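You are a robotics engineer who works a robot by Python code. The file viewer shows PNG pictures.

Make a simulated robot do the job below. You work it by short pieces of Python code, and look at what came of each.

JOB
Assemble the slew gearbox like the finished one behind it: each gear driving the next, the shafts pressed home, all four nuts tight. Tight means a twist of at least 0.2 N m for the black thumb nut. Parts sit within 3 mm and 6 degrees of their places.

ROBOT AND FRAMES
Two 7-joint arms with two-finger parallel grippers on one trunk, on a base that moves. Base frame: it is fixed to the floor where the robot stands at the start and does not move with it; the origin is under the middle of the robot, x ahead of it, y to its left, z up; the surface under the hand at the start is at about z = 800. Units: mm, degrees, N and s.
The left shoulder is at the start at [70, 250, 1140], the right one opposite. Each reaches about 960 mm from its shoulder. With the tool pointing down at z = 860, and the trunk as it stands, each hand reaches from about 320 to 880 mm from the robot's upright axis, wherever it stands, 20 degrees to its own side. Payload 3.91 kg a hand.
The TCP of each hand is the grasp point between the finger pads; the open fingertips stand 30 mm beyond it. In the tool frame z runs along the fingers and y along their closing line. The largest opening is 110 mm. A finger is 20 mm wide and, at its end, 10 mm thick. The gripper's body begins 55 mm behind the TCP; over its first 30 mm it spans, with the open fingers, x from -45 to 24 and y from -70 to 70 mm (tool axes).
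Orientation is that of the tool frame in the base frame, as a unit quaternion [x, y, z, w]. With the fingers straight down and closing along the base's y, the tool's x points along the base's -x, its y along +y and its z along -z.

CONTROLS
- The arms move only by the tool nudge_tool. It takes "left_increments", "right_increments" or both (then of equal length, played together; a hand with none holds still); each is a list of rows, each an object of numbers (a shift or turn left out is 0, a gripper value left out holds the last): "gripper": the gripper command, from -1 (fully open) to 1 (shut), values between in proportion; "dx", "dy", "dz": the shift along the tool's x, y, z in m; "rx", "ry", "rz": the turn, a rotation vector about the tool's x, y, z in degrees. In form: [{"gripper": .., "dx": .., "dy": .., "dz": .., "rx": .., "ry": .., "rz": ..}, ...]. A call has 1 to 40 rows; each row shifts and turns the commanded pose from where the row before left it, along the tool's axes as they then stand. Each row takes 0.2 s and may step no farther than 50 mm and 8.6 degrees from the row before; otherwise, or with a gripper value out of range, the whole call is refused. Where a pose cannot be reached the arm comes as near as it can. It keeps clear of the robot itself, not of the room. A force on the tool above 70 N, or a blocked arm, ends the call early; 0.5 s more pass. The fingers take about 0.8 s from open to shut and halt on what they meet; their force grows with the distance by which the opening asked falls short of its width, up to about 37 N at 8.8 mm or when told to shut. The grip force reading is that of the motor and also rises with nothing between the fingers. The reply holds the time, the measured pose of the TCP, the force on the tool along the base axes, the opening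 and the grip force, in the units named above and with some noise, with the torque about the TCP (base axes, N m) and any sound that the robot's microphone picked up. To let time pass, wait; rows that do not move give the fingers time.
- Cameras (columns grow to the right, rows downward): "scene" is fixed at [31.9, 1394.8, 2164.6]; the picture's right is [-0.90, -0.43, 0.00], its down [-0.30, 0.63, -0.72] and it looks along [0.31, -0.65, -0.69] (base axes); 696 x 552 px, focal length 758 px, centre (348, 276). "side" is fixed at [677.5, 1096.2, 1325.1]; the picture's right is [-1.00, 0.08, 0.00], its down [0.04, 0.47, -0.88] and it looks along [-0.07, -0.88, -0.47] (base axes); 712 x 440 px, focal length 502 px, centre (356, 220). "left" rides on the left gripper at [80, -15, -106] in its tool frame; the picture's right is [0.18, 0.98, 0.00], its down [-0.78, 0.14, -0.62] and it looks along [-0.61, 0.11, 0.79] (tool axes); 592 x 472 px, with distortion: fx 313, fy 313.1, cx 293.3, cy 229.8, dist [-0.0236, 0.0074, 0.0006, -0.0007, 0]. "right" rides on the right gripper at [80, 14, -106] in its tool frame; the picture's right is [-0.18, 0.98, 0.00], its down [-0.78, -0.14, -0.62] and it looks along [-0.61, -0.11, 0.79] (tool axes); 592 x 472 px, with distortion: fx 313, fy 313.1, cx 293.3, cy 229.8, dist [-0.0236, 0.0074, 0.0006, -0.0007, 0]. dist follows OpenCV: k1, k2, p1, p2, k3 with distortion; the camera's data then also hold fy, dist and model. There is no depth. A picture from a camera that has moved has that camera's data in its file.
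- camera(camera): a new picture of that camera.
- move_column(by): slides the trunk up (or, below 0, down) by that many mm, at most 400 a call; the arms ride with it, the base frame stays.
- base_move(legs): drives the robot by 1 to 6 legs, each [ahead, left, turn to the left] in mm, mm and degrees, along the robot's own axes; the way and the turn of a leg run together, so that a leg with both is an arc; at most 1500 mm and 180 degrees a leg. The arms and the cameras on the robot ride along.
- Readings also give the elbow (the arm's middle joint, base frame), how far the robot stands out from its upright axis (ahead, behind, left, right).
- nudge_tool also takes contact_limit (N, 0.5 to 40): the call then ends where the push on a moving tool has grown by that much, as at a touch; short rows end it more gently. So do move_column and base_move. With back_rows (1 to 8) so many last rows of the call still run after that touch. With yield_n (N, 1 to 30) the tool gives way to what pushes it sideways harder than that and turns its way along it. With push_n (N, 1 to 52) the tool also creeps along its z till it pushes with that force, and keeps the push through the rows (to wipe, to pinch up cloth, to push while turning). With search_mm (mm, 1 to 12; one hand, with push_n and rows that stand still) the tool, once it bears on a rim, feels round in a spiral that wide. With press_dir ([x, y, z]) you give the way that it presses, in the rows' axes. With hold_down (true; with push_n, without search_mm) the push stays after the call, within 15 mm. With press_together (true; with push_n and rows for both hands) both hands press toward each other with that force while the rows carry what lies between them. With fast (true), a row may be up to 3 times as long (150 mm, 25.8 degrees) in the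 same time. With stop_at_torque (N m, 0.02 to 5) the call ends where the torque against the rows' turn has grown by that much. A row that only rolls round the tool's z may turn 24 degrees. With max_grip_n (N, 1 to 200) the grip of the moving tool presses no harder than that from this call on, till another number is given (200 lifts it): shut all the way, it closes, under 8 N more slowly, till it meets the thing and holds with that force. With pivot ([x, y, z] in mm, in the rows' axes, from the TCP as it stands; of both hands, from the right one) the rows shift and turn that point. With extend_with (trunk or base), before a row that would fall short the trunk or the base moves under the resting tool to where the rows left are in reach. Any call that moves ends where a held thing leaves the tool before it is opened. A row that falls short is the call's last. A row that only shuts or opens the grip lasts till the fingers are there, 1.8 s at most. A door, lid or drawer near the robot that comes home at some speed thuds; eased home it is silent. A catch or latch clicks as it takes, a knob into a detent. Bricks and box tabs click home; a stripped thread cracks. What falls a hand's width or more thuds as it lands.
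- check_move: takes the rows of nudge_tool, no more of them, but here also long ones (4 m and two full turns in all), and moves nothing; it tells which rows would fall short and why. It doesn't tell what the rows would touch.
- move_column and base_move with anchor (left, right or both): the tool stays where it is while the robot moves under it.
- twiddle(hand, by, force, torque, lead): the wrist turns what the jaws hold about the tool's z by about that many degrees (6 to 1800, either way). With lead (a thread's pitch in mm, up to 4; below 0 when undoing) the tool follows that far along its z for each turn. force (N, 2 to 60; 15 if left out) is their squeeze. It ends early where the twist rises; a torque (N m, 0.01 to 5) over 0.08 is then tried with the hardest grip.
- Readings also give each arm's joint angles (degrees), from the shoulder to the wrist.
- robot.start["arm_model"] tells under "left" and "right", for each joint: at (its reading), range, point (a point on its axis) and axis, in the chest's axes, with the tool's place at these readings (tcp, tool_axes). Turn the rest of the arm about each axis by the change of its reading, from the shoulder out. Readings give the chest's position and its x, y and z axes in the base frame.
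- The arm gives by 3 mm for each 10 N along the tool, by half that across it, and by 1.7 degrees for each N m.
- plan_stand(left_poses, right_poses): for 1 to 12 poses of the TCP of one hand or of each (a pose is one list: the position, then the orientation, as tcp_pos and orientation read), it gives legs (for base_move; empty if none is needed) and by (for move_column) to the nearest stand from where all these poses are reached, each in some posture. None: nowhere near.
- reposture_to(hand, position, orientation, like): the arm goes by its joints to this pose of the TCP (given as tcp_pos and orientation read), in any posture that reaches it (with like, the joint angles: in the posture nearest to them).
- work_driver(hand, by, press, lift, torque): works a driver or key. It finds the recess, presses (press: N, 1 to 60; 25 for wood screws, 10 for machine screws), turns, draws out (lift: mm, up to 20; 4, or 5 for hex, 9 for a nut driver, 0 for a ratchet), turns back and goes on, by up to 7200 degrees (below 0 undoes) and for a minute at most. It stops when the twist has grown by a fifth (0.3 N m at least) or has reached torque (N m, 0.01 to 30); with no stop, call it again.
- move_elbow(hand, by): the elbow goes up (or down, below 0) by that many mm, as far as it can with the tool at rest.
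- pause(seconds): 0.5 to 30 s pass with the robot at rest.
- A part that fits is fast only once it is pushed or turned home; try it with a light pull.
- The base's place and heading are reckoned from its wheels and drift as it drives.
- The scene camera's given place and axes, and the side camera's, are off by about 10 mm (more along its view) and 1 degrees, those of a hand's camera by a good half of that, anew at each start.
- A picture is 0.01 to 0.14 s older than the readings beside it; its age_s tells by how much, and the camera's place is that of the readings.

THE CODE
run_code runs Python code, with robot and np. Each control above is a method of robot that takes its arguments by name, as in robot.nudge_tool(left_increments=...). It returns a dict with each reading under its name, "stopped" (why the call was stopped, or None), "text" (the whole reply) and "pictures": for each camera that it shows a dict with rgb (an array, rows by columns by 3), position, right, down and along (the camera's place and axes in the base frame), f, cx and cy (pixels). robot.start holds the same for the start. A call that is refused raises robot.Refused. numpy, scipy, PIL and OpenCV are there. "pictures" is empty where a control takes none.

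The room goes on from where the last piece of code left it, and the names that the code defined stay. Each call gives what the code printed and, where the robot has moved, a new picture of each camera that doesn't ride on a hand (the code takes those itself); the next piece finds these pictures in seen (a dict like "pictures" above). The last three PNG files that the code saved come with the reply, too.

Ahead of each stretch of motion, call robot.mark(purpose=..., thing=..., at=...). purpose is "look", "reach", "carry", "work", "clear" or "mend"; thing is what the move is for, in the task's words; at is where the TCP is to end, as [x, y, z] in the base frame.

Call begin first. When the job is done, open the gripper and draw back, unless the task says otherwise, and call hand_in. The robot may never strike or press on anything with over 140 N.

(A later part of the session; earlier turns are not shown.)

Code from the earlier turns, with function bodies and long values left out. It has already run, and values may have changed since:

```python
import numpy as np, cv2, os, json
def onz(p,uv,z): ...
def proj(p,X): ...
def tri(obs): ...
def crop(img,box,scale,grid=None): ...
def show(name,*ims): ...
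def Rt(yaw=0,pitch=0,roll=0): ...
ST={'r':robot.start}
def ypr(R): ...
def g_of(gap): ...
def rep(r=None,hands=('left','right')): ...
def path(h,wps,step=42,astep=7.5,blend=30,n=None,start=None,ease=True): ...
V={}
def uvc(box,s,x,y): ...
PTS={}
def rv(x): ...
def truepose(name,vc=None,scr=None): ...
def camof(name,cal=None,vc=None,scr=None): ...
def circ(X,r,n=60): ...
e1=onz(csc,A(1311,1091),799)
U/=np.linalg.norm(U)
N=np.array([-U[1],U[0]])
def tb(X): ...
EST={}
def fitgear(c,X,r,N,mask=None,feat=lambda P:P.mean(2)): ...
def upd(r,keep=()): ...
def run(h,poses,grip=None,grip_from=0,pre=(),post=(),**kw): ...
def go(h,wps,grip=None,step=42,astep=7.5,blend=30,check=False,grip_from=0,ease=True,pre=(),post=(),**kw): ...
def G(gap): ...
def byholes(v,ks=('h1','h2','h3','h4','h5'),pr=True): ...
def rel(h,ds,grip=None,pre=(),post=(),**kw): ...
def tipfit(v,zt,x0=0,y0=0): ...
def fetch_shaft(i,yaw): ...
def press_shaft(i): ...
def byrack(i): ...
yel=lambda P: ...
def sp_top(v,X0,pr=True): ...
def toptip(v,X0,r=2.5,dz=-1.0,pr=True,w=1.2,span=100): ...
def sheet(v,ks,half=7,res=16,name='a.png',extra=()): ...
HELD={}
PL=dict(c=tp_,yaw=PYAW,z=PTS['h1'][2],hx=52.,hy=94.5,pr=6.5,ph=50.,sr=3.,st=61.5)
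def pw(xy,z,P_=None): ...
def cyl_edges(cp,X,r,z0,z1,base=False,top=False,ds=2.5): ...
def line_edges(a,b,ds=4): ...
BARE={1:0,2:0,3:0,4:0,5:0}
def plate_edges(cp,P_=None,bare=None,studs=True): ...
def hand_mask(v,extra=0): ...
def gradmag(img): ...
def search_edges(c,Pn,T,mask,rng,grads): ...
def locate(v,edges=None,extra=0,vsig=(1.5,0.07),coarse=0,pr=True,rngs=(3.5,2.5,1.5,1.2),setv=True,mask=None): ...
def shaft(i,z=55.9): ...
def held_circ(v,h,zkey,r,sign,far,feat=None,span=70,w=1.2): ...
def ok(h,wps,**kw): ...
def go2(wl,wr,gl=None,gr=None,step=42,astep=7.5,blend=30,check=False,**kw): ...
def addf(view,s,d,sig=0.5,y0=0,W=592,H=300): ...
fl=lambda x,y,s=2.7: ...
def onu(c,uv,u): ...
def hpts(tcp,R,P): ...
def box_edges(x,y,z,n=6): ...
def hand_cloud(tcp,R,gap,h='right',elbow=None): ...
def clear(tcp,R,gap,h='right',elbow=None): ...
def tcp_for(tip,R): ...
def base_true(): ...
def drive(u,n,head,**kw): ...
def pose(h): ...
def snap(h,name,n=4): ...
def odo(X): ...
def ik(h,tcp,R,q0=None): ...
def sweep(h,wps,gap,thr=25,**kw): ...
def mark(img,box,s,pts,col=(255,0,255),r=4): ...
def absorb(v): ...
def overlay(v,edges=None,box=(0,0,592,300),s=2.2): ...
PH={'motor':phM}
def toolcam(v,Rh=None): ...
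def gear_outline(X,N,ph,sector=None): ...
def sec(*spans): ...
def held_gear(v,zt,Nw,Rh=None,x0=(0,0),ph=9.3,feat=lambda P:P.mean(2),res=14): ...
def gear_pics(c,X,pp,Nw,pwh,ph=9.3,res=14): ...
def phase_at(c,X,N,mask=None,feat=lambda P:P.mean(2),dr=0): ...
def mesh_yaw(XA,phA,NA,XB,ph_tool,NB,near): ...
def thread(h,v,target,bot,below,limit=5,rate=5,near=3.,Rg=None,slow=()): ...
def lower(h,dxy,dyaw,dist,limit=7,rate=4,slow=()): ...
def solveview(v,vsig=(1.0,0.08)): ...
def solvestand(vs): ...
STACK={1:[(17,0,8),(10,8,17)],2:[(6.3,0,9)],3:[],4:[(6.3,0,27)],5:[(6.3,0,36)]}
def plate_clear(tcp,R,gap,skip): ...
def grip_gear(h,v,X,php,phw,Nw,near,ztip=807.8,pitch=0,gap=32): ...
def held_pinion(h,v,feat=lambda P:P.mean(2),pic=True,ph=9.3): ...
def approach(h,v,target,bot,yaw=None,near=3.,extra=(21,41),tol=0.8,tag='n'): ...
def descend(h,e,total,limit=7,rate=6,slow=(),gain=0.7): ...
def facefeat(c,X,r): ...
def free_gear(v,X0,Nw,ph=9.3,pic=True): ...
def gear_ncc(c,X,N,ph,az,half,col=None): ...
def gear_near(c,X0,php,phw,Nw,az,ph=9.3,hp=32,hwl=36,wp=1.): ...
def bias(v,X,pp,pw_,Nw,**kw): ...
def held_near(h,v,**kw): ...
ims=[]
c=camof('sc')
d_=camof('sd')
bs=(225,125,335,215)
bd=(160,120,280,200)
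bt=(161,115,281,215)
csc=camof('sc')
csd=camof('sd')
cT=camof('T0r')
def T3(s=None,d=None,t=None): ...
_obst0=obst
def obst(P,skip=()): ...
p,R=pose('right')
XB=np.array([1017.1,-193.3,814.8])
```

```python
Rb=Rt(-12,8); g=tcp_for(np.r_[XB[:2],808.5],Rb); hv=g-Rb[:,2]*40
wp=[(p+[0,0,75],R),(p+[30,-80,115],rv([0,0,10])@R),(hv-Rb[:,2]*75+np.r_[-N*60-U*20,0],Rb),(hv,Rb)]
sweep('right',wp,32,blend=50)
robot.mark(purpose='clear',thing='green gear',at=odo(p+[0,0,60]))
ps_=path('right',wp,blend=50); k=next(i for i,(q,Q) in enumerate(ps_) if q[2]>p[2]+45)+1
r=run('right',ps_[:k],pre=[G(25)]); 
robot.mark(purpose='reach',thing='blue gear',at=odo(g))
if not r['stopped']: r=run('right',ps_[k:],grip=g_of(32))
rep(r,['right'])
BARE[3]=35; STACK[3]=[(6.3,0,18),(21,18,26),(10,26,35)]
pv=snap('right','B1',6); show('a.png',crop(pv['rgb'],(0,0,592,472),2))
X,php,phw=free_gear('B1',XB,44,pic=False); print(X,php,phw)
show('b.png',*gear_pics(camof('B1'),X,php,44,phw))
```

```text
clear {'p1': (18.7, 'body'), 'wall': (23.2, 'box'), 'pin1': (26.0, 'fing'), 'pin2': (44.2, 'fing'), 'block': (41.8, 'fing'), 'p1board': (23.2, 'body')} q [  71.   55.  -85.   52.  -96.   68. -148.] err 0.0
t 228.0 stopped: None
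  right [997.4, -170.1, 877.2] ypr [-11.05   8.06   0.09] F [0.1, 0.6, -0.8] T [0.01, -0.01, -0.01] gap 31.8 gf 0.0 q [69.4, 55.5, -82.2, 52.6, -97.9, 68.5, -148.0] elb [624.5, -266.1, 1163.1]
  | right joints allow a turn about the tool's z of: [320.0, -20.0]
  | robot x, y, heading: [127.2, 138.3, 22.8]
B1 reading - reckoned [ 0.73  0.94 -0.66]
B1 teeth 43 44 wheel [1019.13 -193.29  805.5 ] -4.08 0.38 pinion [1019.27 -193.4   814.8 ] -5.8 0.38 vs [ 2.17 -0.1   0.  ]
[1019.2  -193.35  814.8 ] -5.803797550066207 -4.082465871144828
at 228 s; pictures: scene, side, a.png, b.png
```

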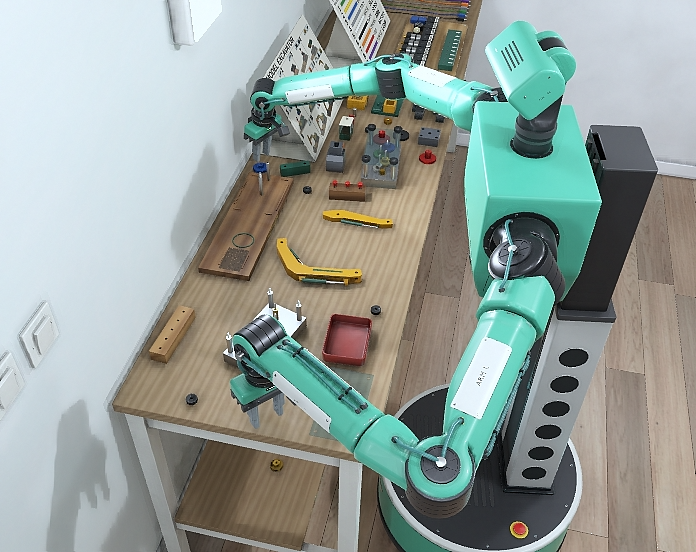

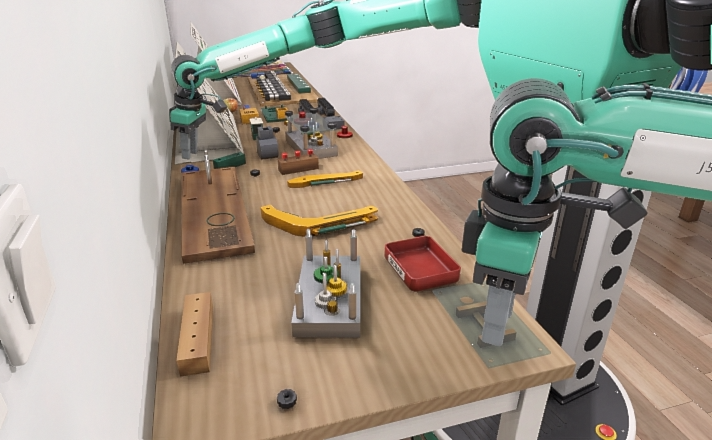

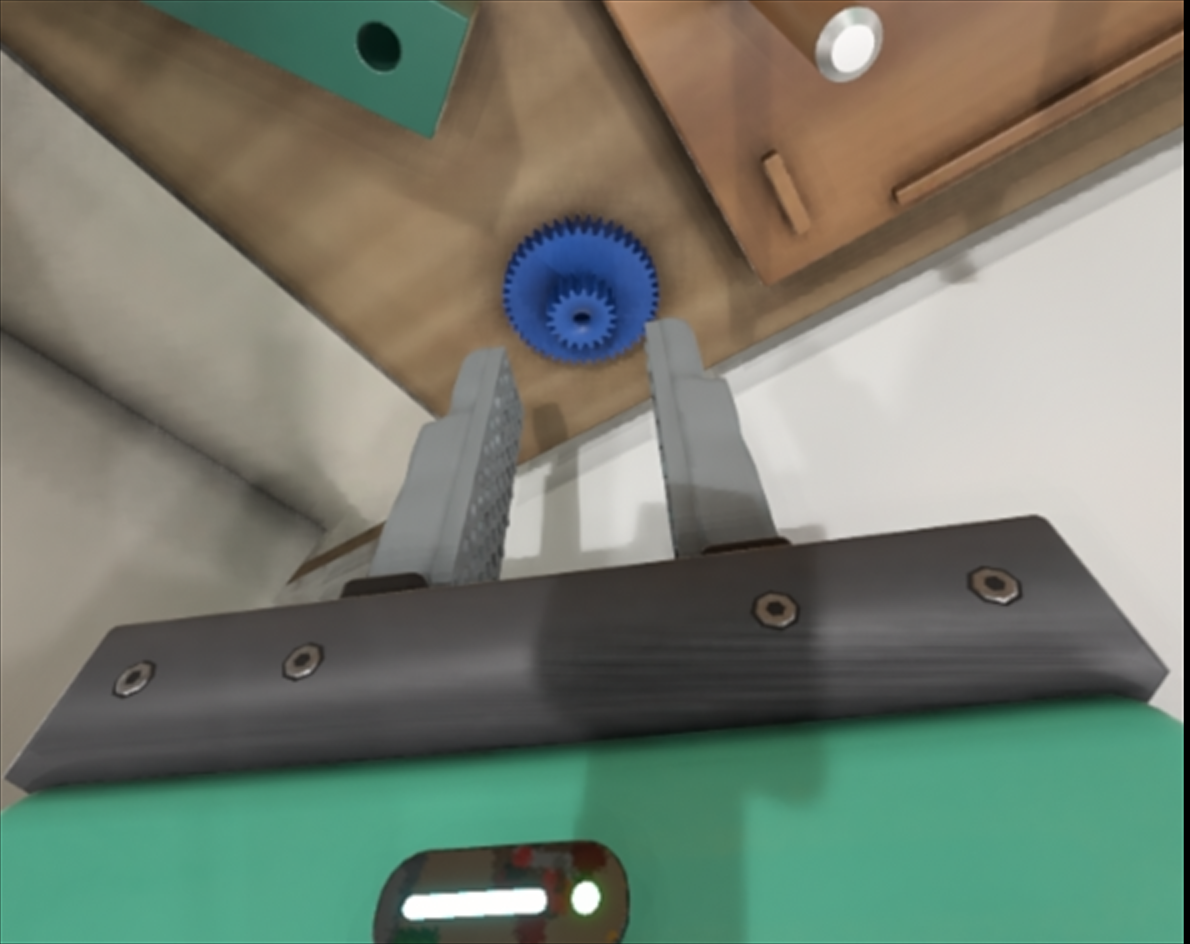

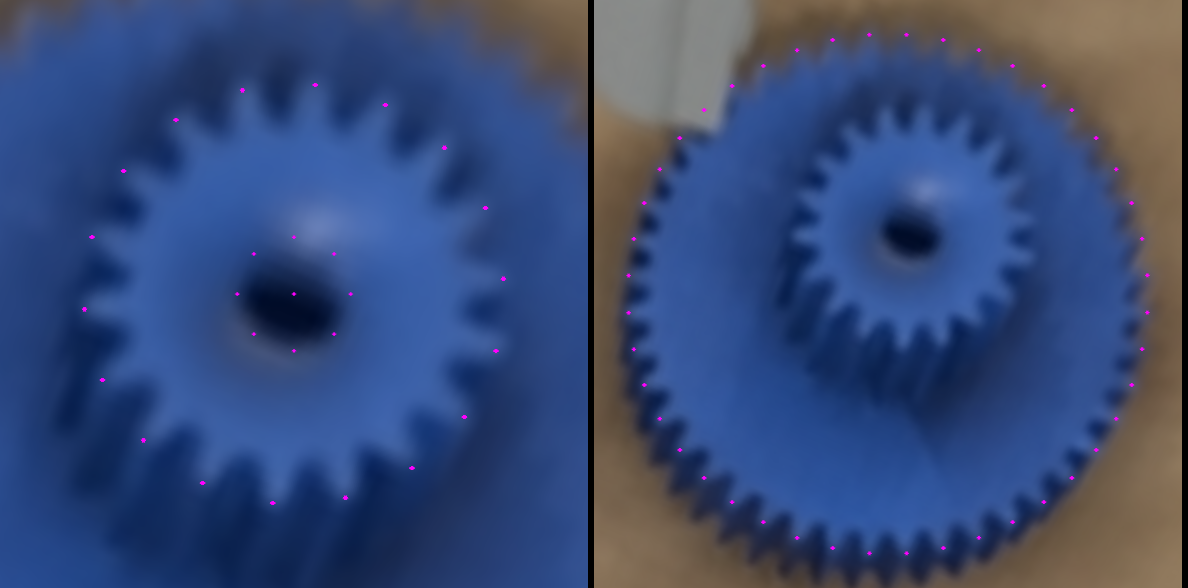

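```python
bB,q_=bias('B1',X,php,phw,44); print('bias',bB,q_)
XBm=X.copy()
grip_gear('right','B1',X,php,phw,44,-8,ztip=808.3,pitch=8)
H=HELD['right']; d_,q_=held_near('right','B1g'); print(d_,q_,d_-bB)
c=toolcam('B1g',H['Rh']); print(H['Rh']@np.r_[0,0,H['zt']])
show('a.png',crop(V['B1g']['rgb'],(150,60,450,300),3.5))
show('b.png',*gear_pics(c,np.r_[H['x'],-H['zt']],H['php'],44,H['phw']))
```

```text
bias [-0.24 -0.04 -0.18] 0.95
t 230.3 stopped: None
  right [1004.1, -173.4, 839.5] ypr [-4.83  8.03  0.11] F [0.0, 0.3, 3.5] T [-0.04, 0.06, -0.02] gap 15.2 gf 37.3 q [66.4, 52.2, -81.6, 45.9, -96.0, 64.8, -158.1] elb [633.1, -251.4, 1145.3]
  | left_mean force: [-0.36, 0.29, 0.06]
  | right_mean force: [0.19, 0.72, 3.5]
  | right joints allow a turn about the tool's z of: [330.0, -10.0]
  | robot x, y, heading: [127.2, 138.3, 22.8]
B1g reading - reckoned [-0.12 -1.29  0.88]
{'Rh': array([[-0.99, -0.  ,  0.14],
       [ 0.  ,  1.  ,  0.  ],
       [-0.14,  0.  , -0.99]]), 'zt': np.float64(24.086241461787722), 'php': np.float64(-0.026752210201966165), 'phw': np.float64(1.6945794687194118), 'N': 44, 'x': array([4.17, 1.29])}
[ 3.87 -0.16  0.01] 0.9 [ 4.11 -0.12  0.19]
[  3.35   0.07 -23.85]
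at 230 s; pictures: scene, side, a.png, b.png
```

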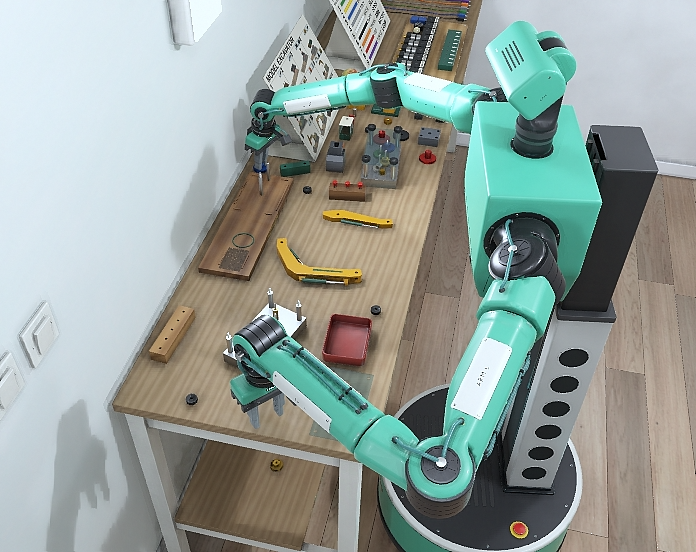

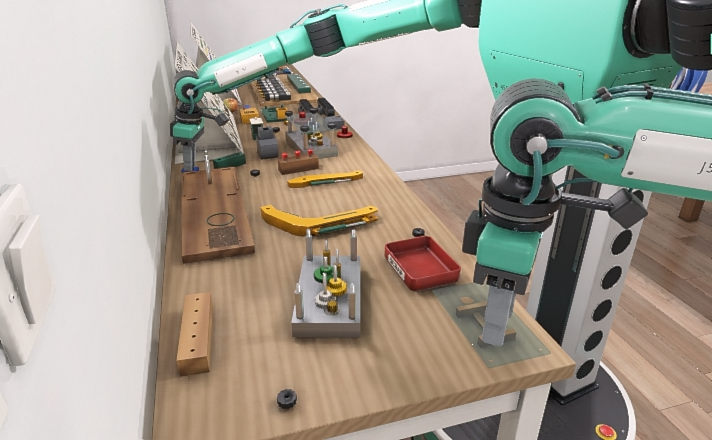

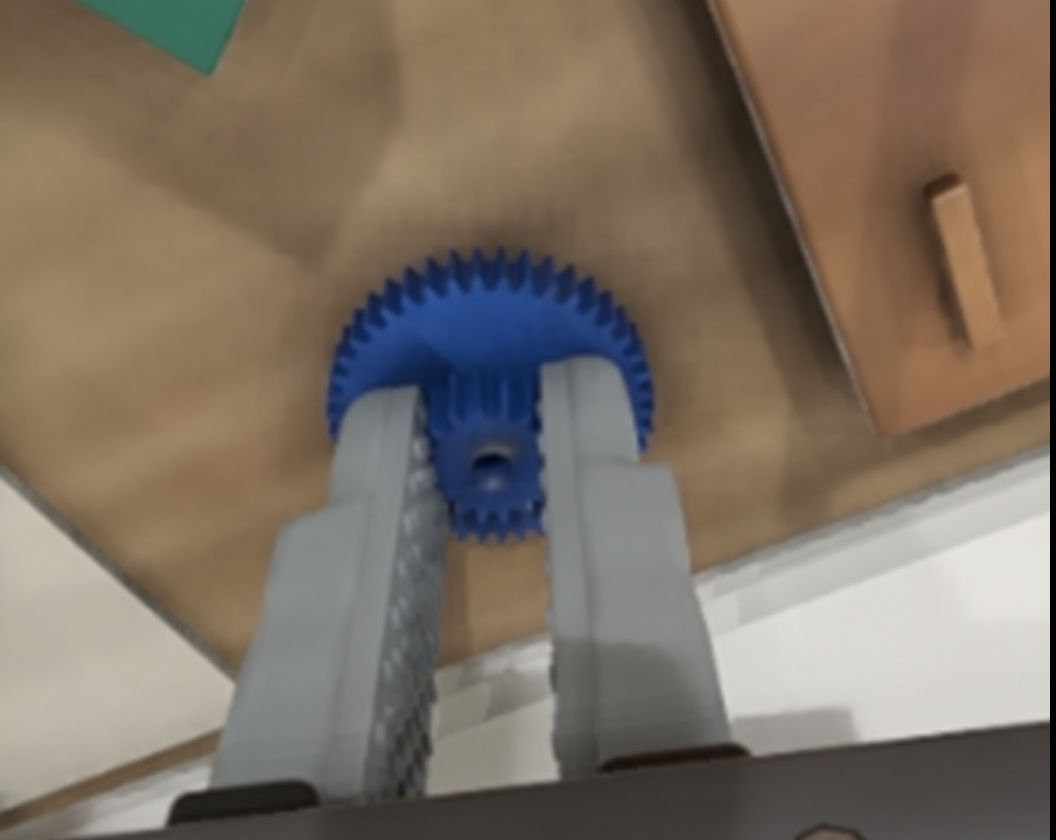

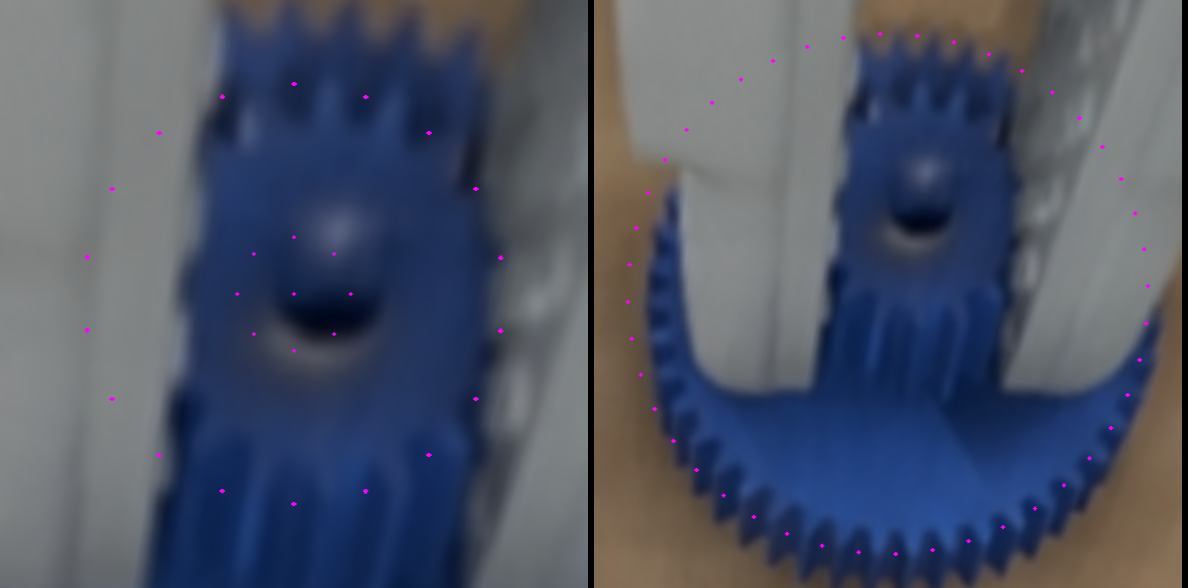

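```python
H['bot']=H['Rh'].T@np.r_[4.1,-0.27,-H['zt']-17]; H['phw']=1.9; H['php']=0.15; PH['p3']=-8.8
for near in (-115,-107,-99,-90,-82,-74):
    psi=mesh_yaw(shaft(3),PH['p3'],18,shaft(4),H['phw'],44,near); Rg=rv([0,0,psi])@H['Rh']
    t=shaft(4,27)-Rg@H['bot']; print(round(psi,1),plate_clear(t,Rg,18,4),plate_clear(t,Rg,25,4),ik('right',t,Rg)[0].round(0))
psi=mesh_yaw(shaft(3),PH['p3'],18,shaft(4),H['phw'],44,-92); Rg=rv([0,0,psi])@H['Rh']
p,R=pose('right'); hov=shaft(4)+[0,0,13]-Rg@H['bot']
wp=[(p-R[:,2]*75,R),(p-R[:,2]*135+np.r_[-N*70-U*25,0],R),(hov+[25,-70,45],Rg),(hov,Rg)]
print(hov, ok('right',wp,blend=50)); sweep('right',wp,18,blend=50)
gp=np.array([q+Q@H['bot'] for q,Q in path('right',wp,blend=50,step=8)]); print(obst(np.concatenate([circ(x,23,16) for x in gp])))
```

```text
-112.0 {'part5': 7.9} {'part5': 6.6} [  62.    6.  -75.   79. -117.  103.   22.]
-103.8 {'part3': 8.1} {'part3': 8.2} [  63.    6.  -76.   79. -117.  102.   15.]
-95.7 {'part3': 6.0} {'part3': 6.0} [  63.    6.  -77.   80. -117.  102.    7.]
-87.5 {'sh3': 7.7, 'part3': 3.6} {'sh3': 7.8, 'part3': 3.6} [  64.    6.  -78.   81. -118.  102.    0.]
-79.3 {'sh3': 4.6, 'part3': 2.2} {'sh3': 4.7, 'part3': 2.0} [  64.    6.  -79.   81. -118.  101.   -7.]
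-71.1 {'sh3': 1.3, 'part3': 2.0} {'sh3': 1.2, 'part3': 2.0} [  64.    7.  -80.   82. -118.  101.  -15.]
[648.84 383.57 937.39] True
clear {'p1': (14.5, 'body'), 'wall': (20.0, 'box'), 'pin1': (39.7, 'body'), 'pin2': (67.0, 'fing'), 'block': (46.1, 'fing'), 'p1board': (19.0, 'body')} q [  71.    7.  -82.   82. -108.  100.   11.] err 0.0
{'p1': np.float64(46.2708781303827), 'wall': np.float64(31.256965760600565), 'pin1': np.float64(36.963465214941714), 'pin2': np.float64(54.58249695942385), 'block': np.float64(31.834749652117388), 'p1board': np.float64(67.23164810329672)}
at 230 s; pictures: scene, side
```

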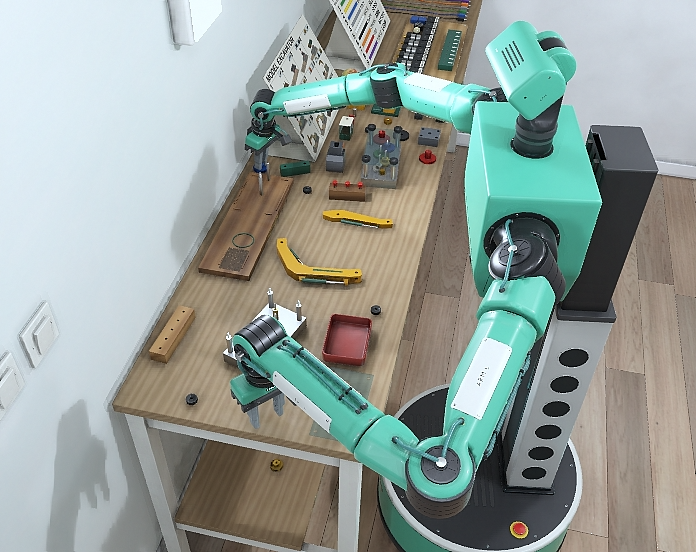

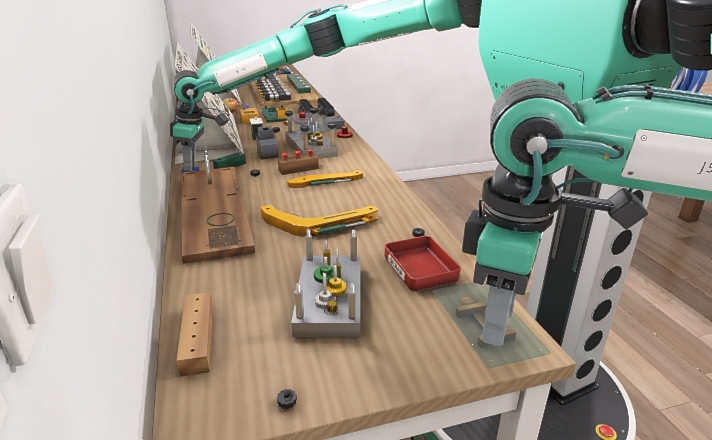

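```python
psi=mesh_yaw(shaft(3),PH['p3'],18,shaft(4),H['phw'],44,-102); Rg=rv([0,0,psi])@H['Rh']; hov=shaft(4)+[0,0,13]-Rg@H['bot']
wp=[(p-R[:,2]*75,R),(p-R[:,2]*135+np.r_[-N*70-U*25,0],R),(hov+[25,-70,45],Rg),(hov,Rg)]
robot.mark(purpose='carry',thing='blue gear',at=odo(shaft(4,27)-Rg@H['bot']))
r=go('right',wp,blend=50); rep(r,['right'])
pv=snap('right','B2',6); locate('B2',extra=(25,42),vsig=(3,0.15),coarse=5)
print(held_near('right','B2')[0]-bB)
show('a.png',overlay('B2'))
c=camof('B2'); print(fitgear(c,shaft(3,35),9,18,mask=sec((90,150))),shaft(3,35))
show('b.png',gear_pics(c,shaft(3,35),PH['p3'],40,0)[0],gear_pics(toolcam('B2',H['Rh']),np.r_[4.1,-0.27,-H['zt']],H['php'],44,H['phw'])[1])
```

```text
t 235.9 stopped: None
  right [629.1, 397.8, 934.2] ypr [-102.87    8.15    0.1 ] F [-0.1, -0.8, -0.2] T [0.01, 0.0, -0.02] gap 15.2 gf 37.2 q [73.2, 8.0, -85.3, 82.8, -104.3, 97.7, 20.0] elb [656.1, 52.7, 1130.6]
  | right joints allow a turn about the tool's z of: [160.0, -190.0]
  | robot x, y, heading: [127.2, 138.3, 22.8]
B2 reading - reckoned [-0.78 -0.27 -3.51]
B2 corr [ 1.12  1.58 -0.54  0.06  0.03 -0.12] n 167 med 0.14 tcp [649.78 384.72 933.34] [-103.89    8.08    0.18]
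[ 4.05 -0.27 -0.34]
(array([667.86, 402.8 , 862.4 ]), np.float64(-9.25876863973008), np.float64(0.3560916639499799)) [668.05 403.16 862.4 ]
at 236 s; pictures: scene, side, a.png, b.png
```

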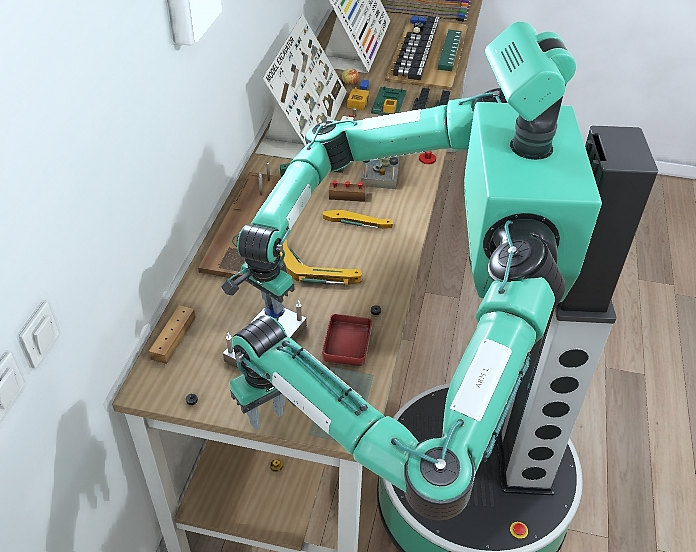

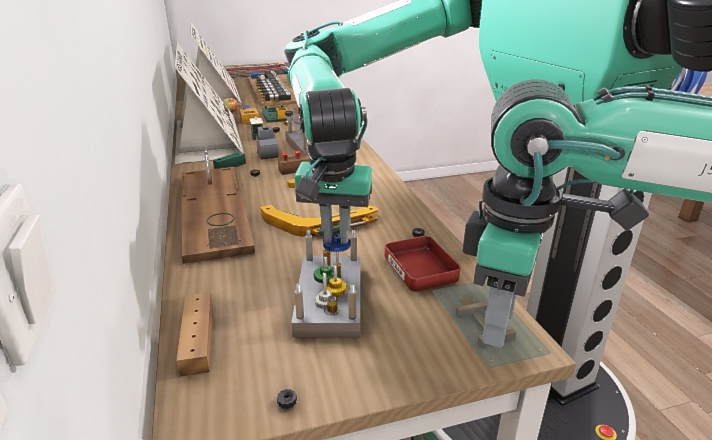

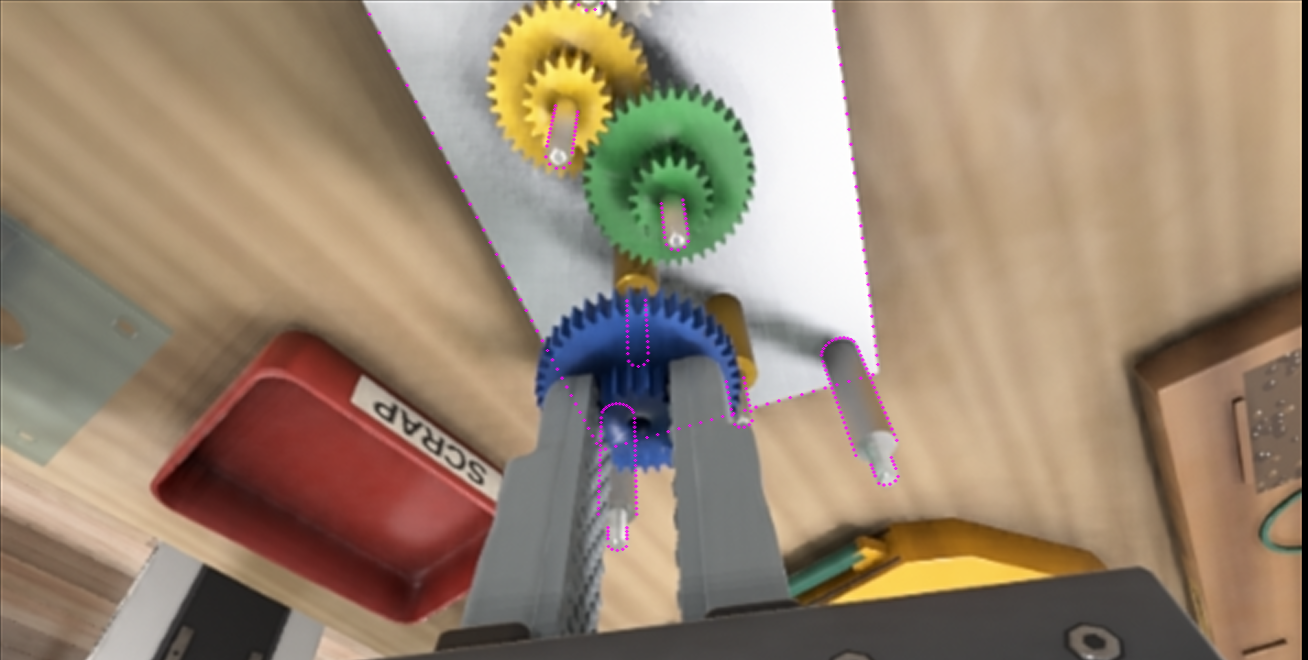

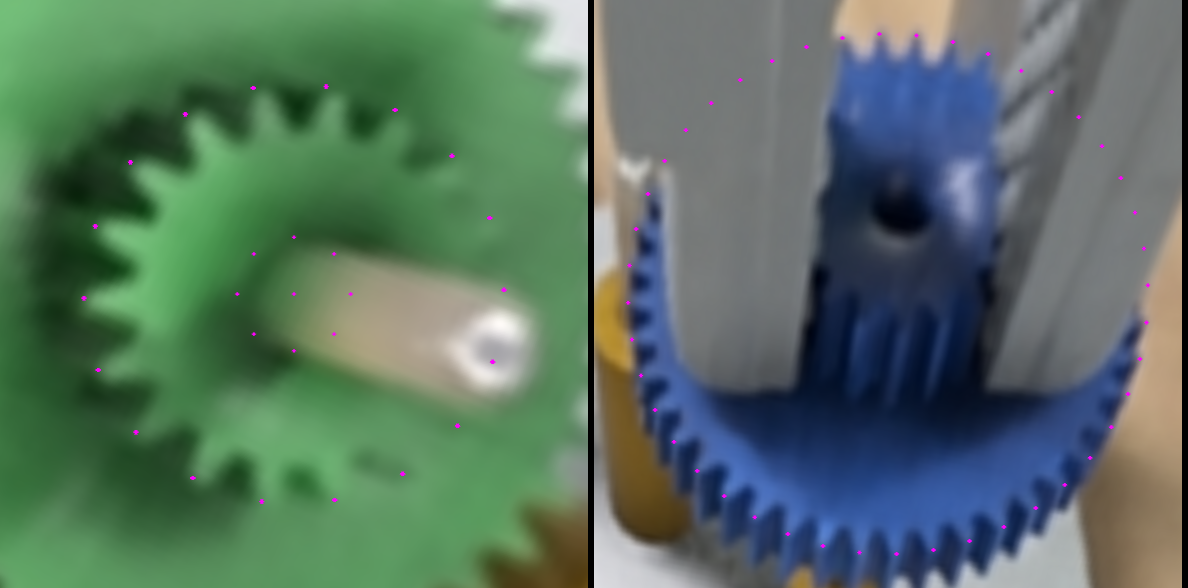

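```python
PH['p3']=-9.2; H['phw']=1.65; H['bot']=H['Rh'].T@np.r_[4.08,-0.35,-H['zt']-17]
psi=mesh_yaw(shaft(3),PH['p3'],18,shaft(4),H['phw'],44,-103); print(psi)
e=approach('right','B2',shaft(4),H['bot'],psi,extra=(25,42)); print(ypr(truepose('B2n')[1]))
if np.linalg.norm(e[:2])<0.9 and e[2]>0.8:
    r=descend('right',e,55.9-27+1,slow=((19.5,23),))
    print('bottom above plate',(pose('right')[0]+pose('right')[1]@H['bot'])[2]-PL['z'], r['right_tcp_pos'][2]-H['zt']-17-PL['z'])
    pv=snap('right','B3',4); show('a.png',overlay('B3'))
```

```text
-103.43329767723407
offset [0.29 1.27 8.96] dyaw 0.5
B2n reading - reckoned [-1.48 -1.28  1.73]
B2n corr [ 0.93  0.89 -0.85  0.05  0.04 -0.09] n 168 med 0.12 tcp [648.92 383.05 928.26] [-103.32    8.19    0.19]
now [-0.53 -0.49  3.89]
[-103.32    8.19    0.19]
t 240.1 stopped: None
  right [629.4, 398.0, 896.8] ypr [-102.4     8.12    0.39] F [0.7, 0.4, 0.9] T [0.01, -0.03, -0.02] gap 15.2 gf 37.4 q [70.8, 7.8, -87.4, 81.0, -106.5, 94.6, 18.5] elb [648.8, 51.1, 1111.7]
  | right joints allow a turn about the tool's z of: [160.0, -190.0]
  | robot x, y, heading: [127.2, 138.3, 22.8]
bottom above plate 26.0 28.314097994331178
B3 reading - reckoned [-0.37 -1.17  1.86]
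at 240 s; pictures: scene, side, a.png
```

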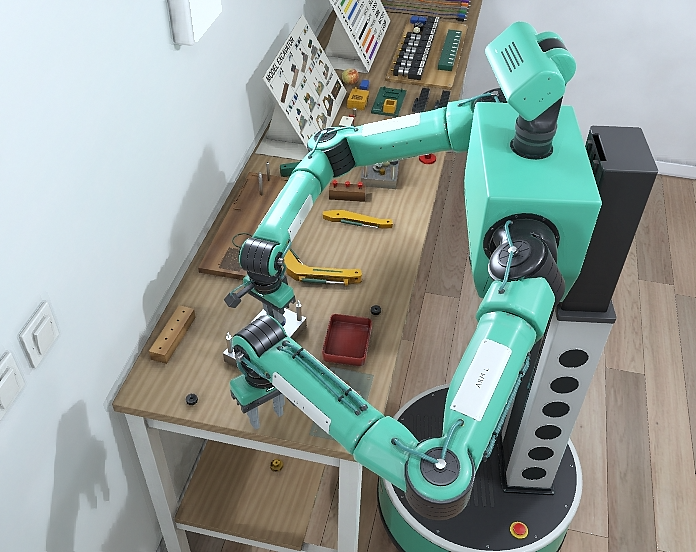

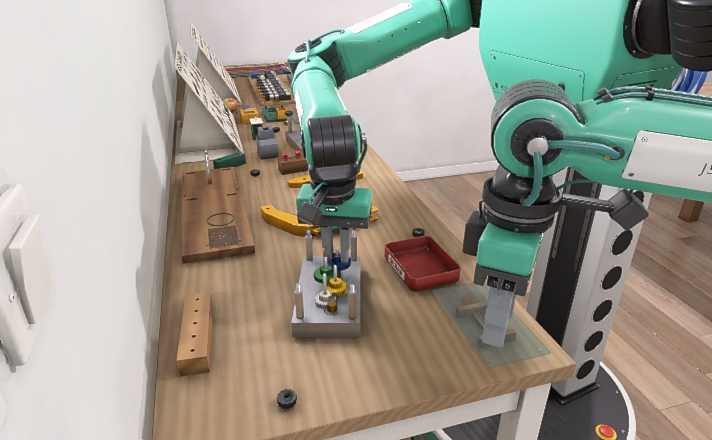

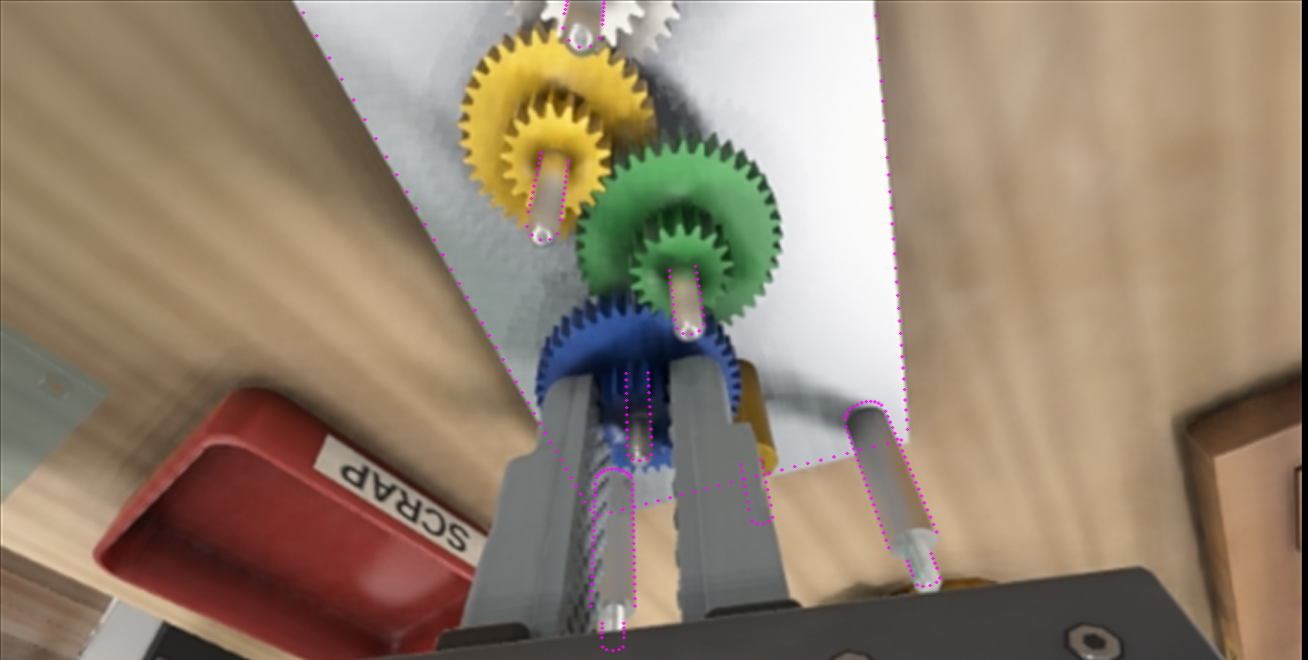

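```python
keep=V['B3']['dr']; locate('B3',extra=(25,42),vsig=(2,0.1)); t_,R_=truepose('B3'); print('bottom',t_+R_@H['bot']-shaft(4,27))
EST['right']=keep
for key in ('red','mred'):
    L=[]
    for k in V:
        c=camof(k); X=np.array(PTS[key]); uv=proj(c,X)[0]; d=np.linalg.norm(c['position']-X)
        if 0<uv[0]<c['rgb'].shape[1] and 0<uv[1]<(270 if 'hand' in V[k] else 1000) and (X-c['position'])@c['along']>0 and d<600: L.append((d,k,uv))
    L.sort(key=lambda x:x[0]); print([(round(d),k) for d,k,_ in L])
    ims=[]
    for d,k,uv in L[:3]:
        w=int(313*48/d); ims.append(crop(V[k]['rgb'],(int(uv[0])-w,int(uv[1])-w-w//3,int(uv[0])+w,int(uv[1])+w-w//3),260/w))
    show('a.png' if key=='red' else 'b.png',*ims)
```

```text
B3 corr [ 0.33  0.8  -0.83  0.08  0.06 -0.11] n 168 med 0.17 tcp [649.26 383.01 895.51] [-103.36    8.14    0.23]
bottom [-0.16 -0.5   0.03]
[(512, 'W5'), (572, 'R0')]
[(240, 'R1'), (265, 'T1'), (535, 'R0')]
at 240 s; pictures: a.png, b.png
```

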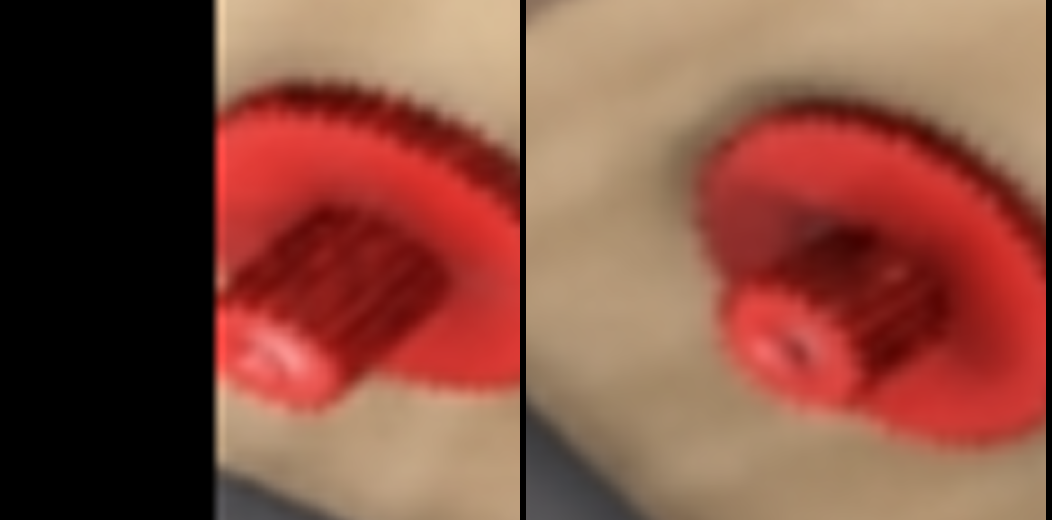

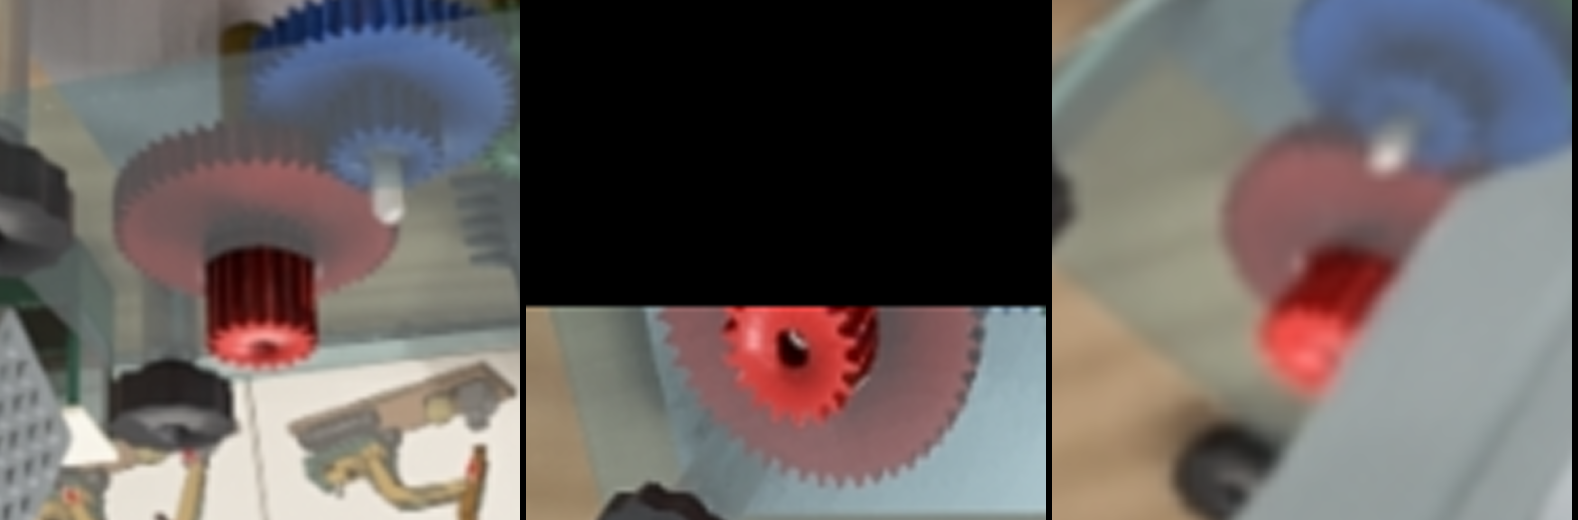

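```python
p,R=pose('right'); XR=np.array([583.7,-459.7,829.]); Rr=Rt(-80,0); g=tcp_for(np.r_[XR[:2],814],Rr); hv=g+[0,0,48]
wp=[(p+[0,0,70],R),(p+[-20,-90,95],rv([0,0,3])@R),(hv+[-15,90,90],Rr),(hv,Rr)]
if ok('right',wp,blend=50):
    sweep('right',wp,32,blend=50)
    robot.mark(purpose='clear',thing='blue gear',at=odo(p+[0,0,60]))
    ps_=path('right',wp,blend=50); k=next(i for i,(q,Q) in enumerate(ps_) if q[2]>p[2]+45)+1
    r=run('right',ps_[:k],pre=[G(25)]); 
    robot.mark(purpose='reach',thing='red gear',at=odo(g))
    if not r['stopped']: r=run('right',ps_[k:],grip=g_of(32))
    rep(r,['right'])
    BARE[4]=44; STACK[4]=[(6.3,0,27),(23,27,35),(10,35,44)]
    pv=snap('right','D1',6); show('a.png',crop(pv['rgb'],(0,0,592,300),2.2))
    X,php,phw=free_gear('D1',XR,50,ph=23.5,pic=False); print(X,php,phw)
    show('b.png',*gear_pics(camof('D1'),X,php,50,phw,ph=23.5))
```

```text
clear {'p1': (297.8, 'fing'), 'wall': (217.0, 'cam'), 'pin1': (338.4, 'fing'), 'pin2': (315.8, 'fore'), 'block': (291.4, 'fing'), 'p1board': (311.4, 'fing')} q [  70.  119. -107.  104.  -88.   54.  -95.] err 0.0
t 247.1 stopped: None
  right [577.5, -447.6, 895.1] ypr [-78.97  -0.09  -0.07] F [-0.3, 0.4, 0.3] T [-0.04, 0.0, -0.01] gap 32.2 gf 0.0 q [70.5, 119.3, -106.7, 104.4, -88.5, 55.2, -95.0] elb [272.1, -460.3, 1297.6]
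  | right joints allow a turn about the tool's z of: [260.0, -70.0]
  | robot x, y, heading: [127.2, 138.3, 22.8]
D1 reading - reckoned [ 0.25 -2.38  2.92]
D1 teeth 48 50 wheel [ 585.16 -463.67  805.5 ] 1.95 0.38 pinion [ 585.13 -462.98  829.  ] -6.01 0.38 vs [ 1.43 -3.28  0.  ]
[ 585.14 -463.33  829.  ] -6.013140509867067 1.9452938253980827
at 247 s; pictures: scene, side, a.png, b.png
```

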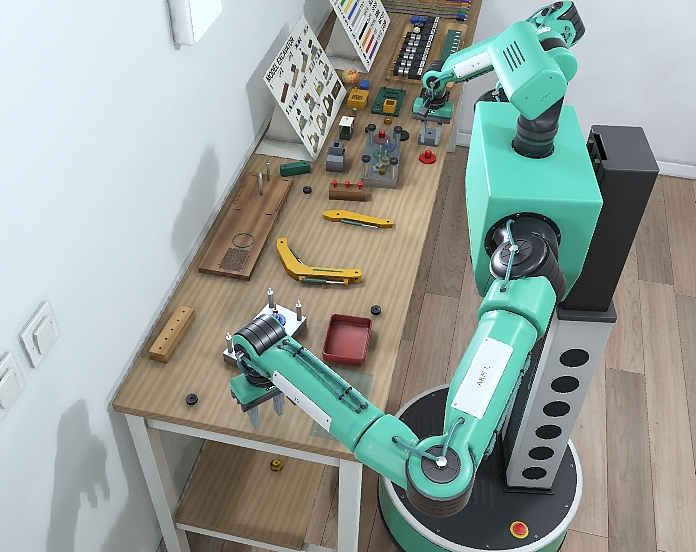

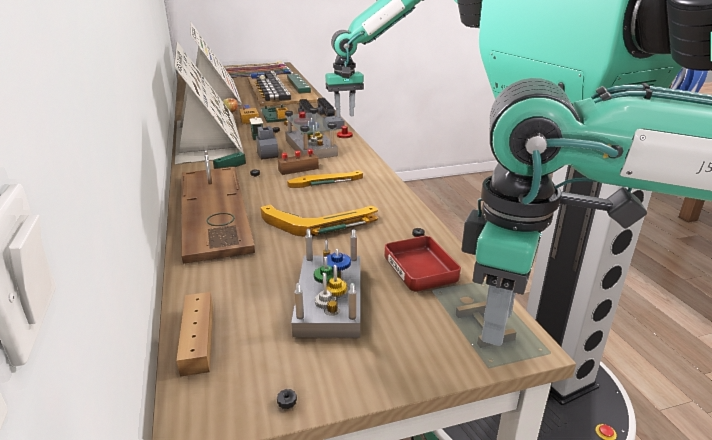

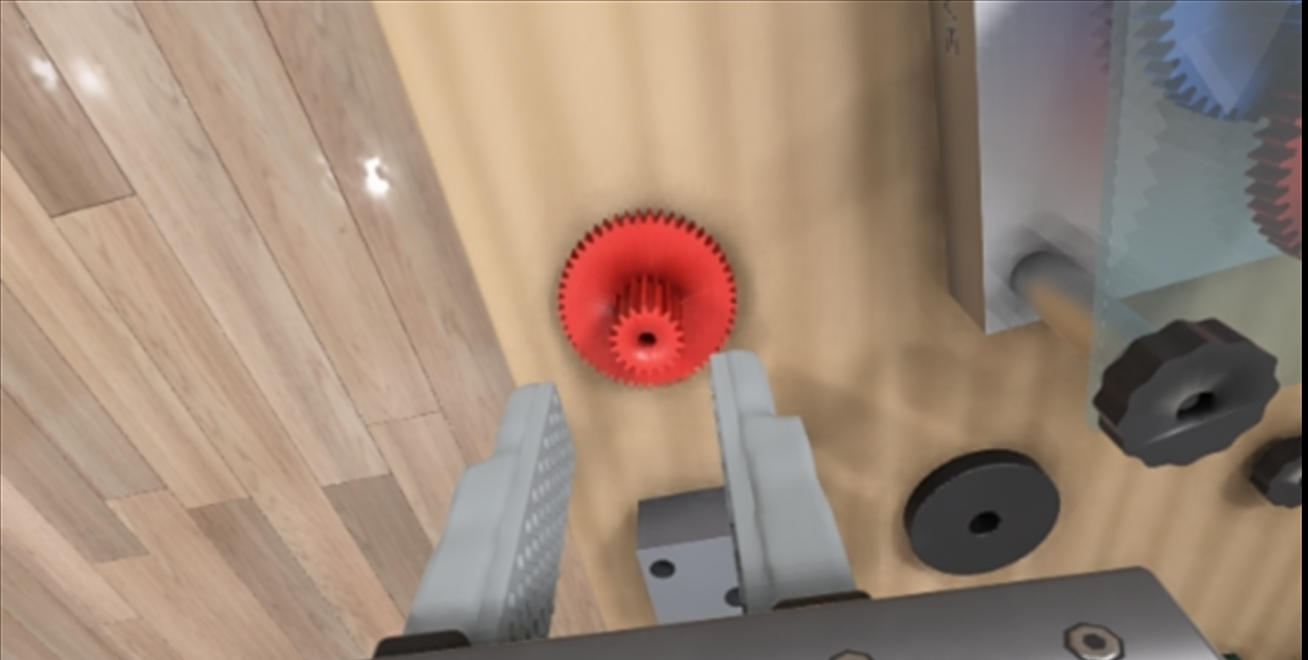

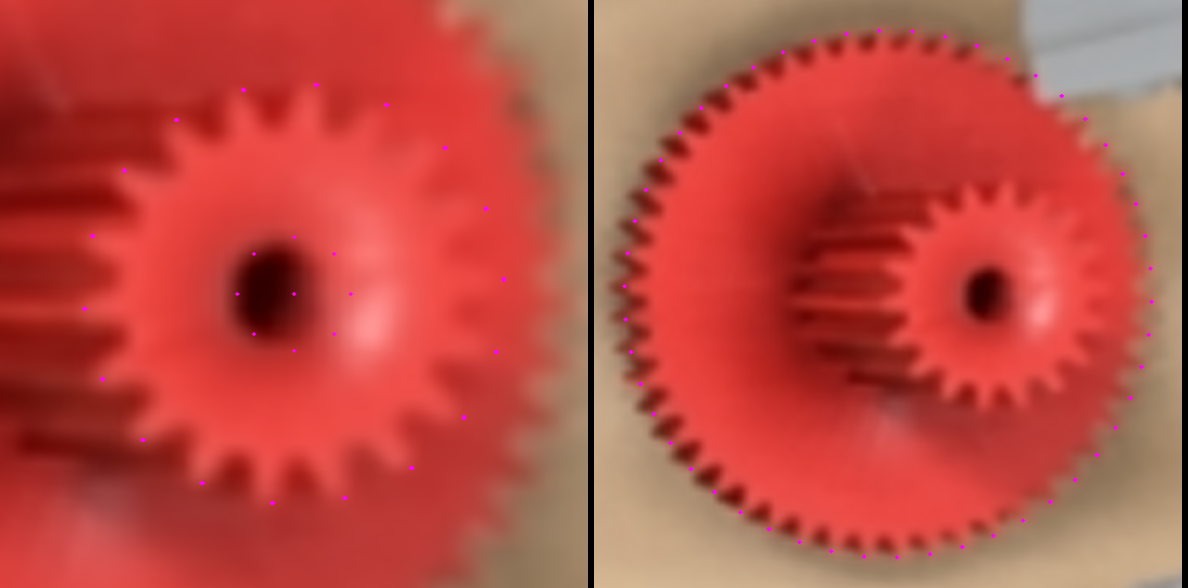

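```python
X,php,phw=free_gear('D1',np.r_[X[:2],827.8],50,ph=22.3,pic=False); print(X,php,phw)
bR,q_=bias('D1',X,php,phw,50,ph=22.3); print('bias',bR,q_)
grip_gear('right','D1',X,php,phw,50,-85,ztip=814,pitch=0)
H=HELD['right']; d_,q_=held_near('right','D1g',ph=22.3); print(d_,q_,d_-bR)
c=toolcam('D1g',H['Rh'])
show('a.png',crop(V['D1g']['rgb'],(150,60,450,300),3.5))
show('b.png',*gear_pics(c,np.r_[(d_-bR)[0],(d_-bR)[1]-.15,-H['zt']],H['php']+(d_-bR)[2],50,H['phw']+(d_-bR)[2],ph=22.3))
```

```text
D1 teeth 49 50 wheel [ 585.18 -463.67  805.5 ] 1.96 0.38 pinion [ 585.13 -463.54  827.8 ] -6.0 0.38 vs [-0.02 -0.21  0.  ]
[ 585.15 -463.61  827.8 ] -5.995679195744616 1.9602967114363248
bias [-0.08  0.01 -0.06] 0.94
t 249.6 stopped: None
  right [578.1, -448.3, 843.3] ypr [-85.06  -0.     0.  ] F [0.0, -0.2, -0.8] T [0.0, -0.05, -0.03] gap 15.8 gf 37.2 q [70.6, 114.7, -114.0, 100.9, -89.0, 47.6, -88.1] elb [300.1, -461.1, 1284.8]
  | left_mean force: [0.34, -0.08, -0.02]
  | right_mean force: [-0.28, -0.4, 0.13]
  | right joints allow a turn about the tool's z of: [260.0, -80.0]
  | robot x, y, heading: [127.2, 138.3, 22.8]
D1g reading - reckoned [-0.35  1.4  -1.25]
{'Rh': array([[-1.,  0., -0.],
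       [-0.,  1.,  0.],
       [ 0.,  0., -1.]]), 'zt': np.float64(14.947043106131105), 'php': np.float64(-0.049251629553239695), 'phw': np.float64(1.5067242776276948), 'N': 50, 'x': array([1.42, 0.25])}
[ 0.83 -0.14  0.18] 0.92 [ 0.91 -0.15  0.24]
at 250 s; pictures: scene, side, a.png, b.png
```

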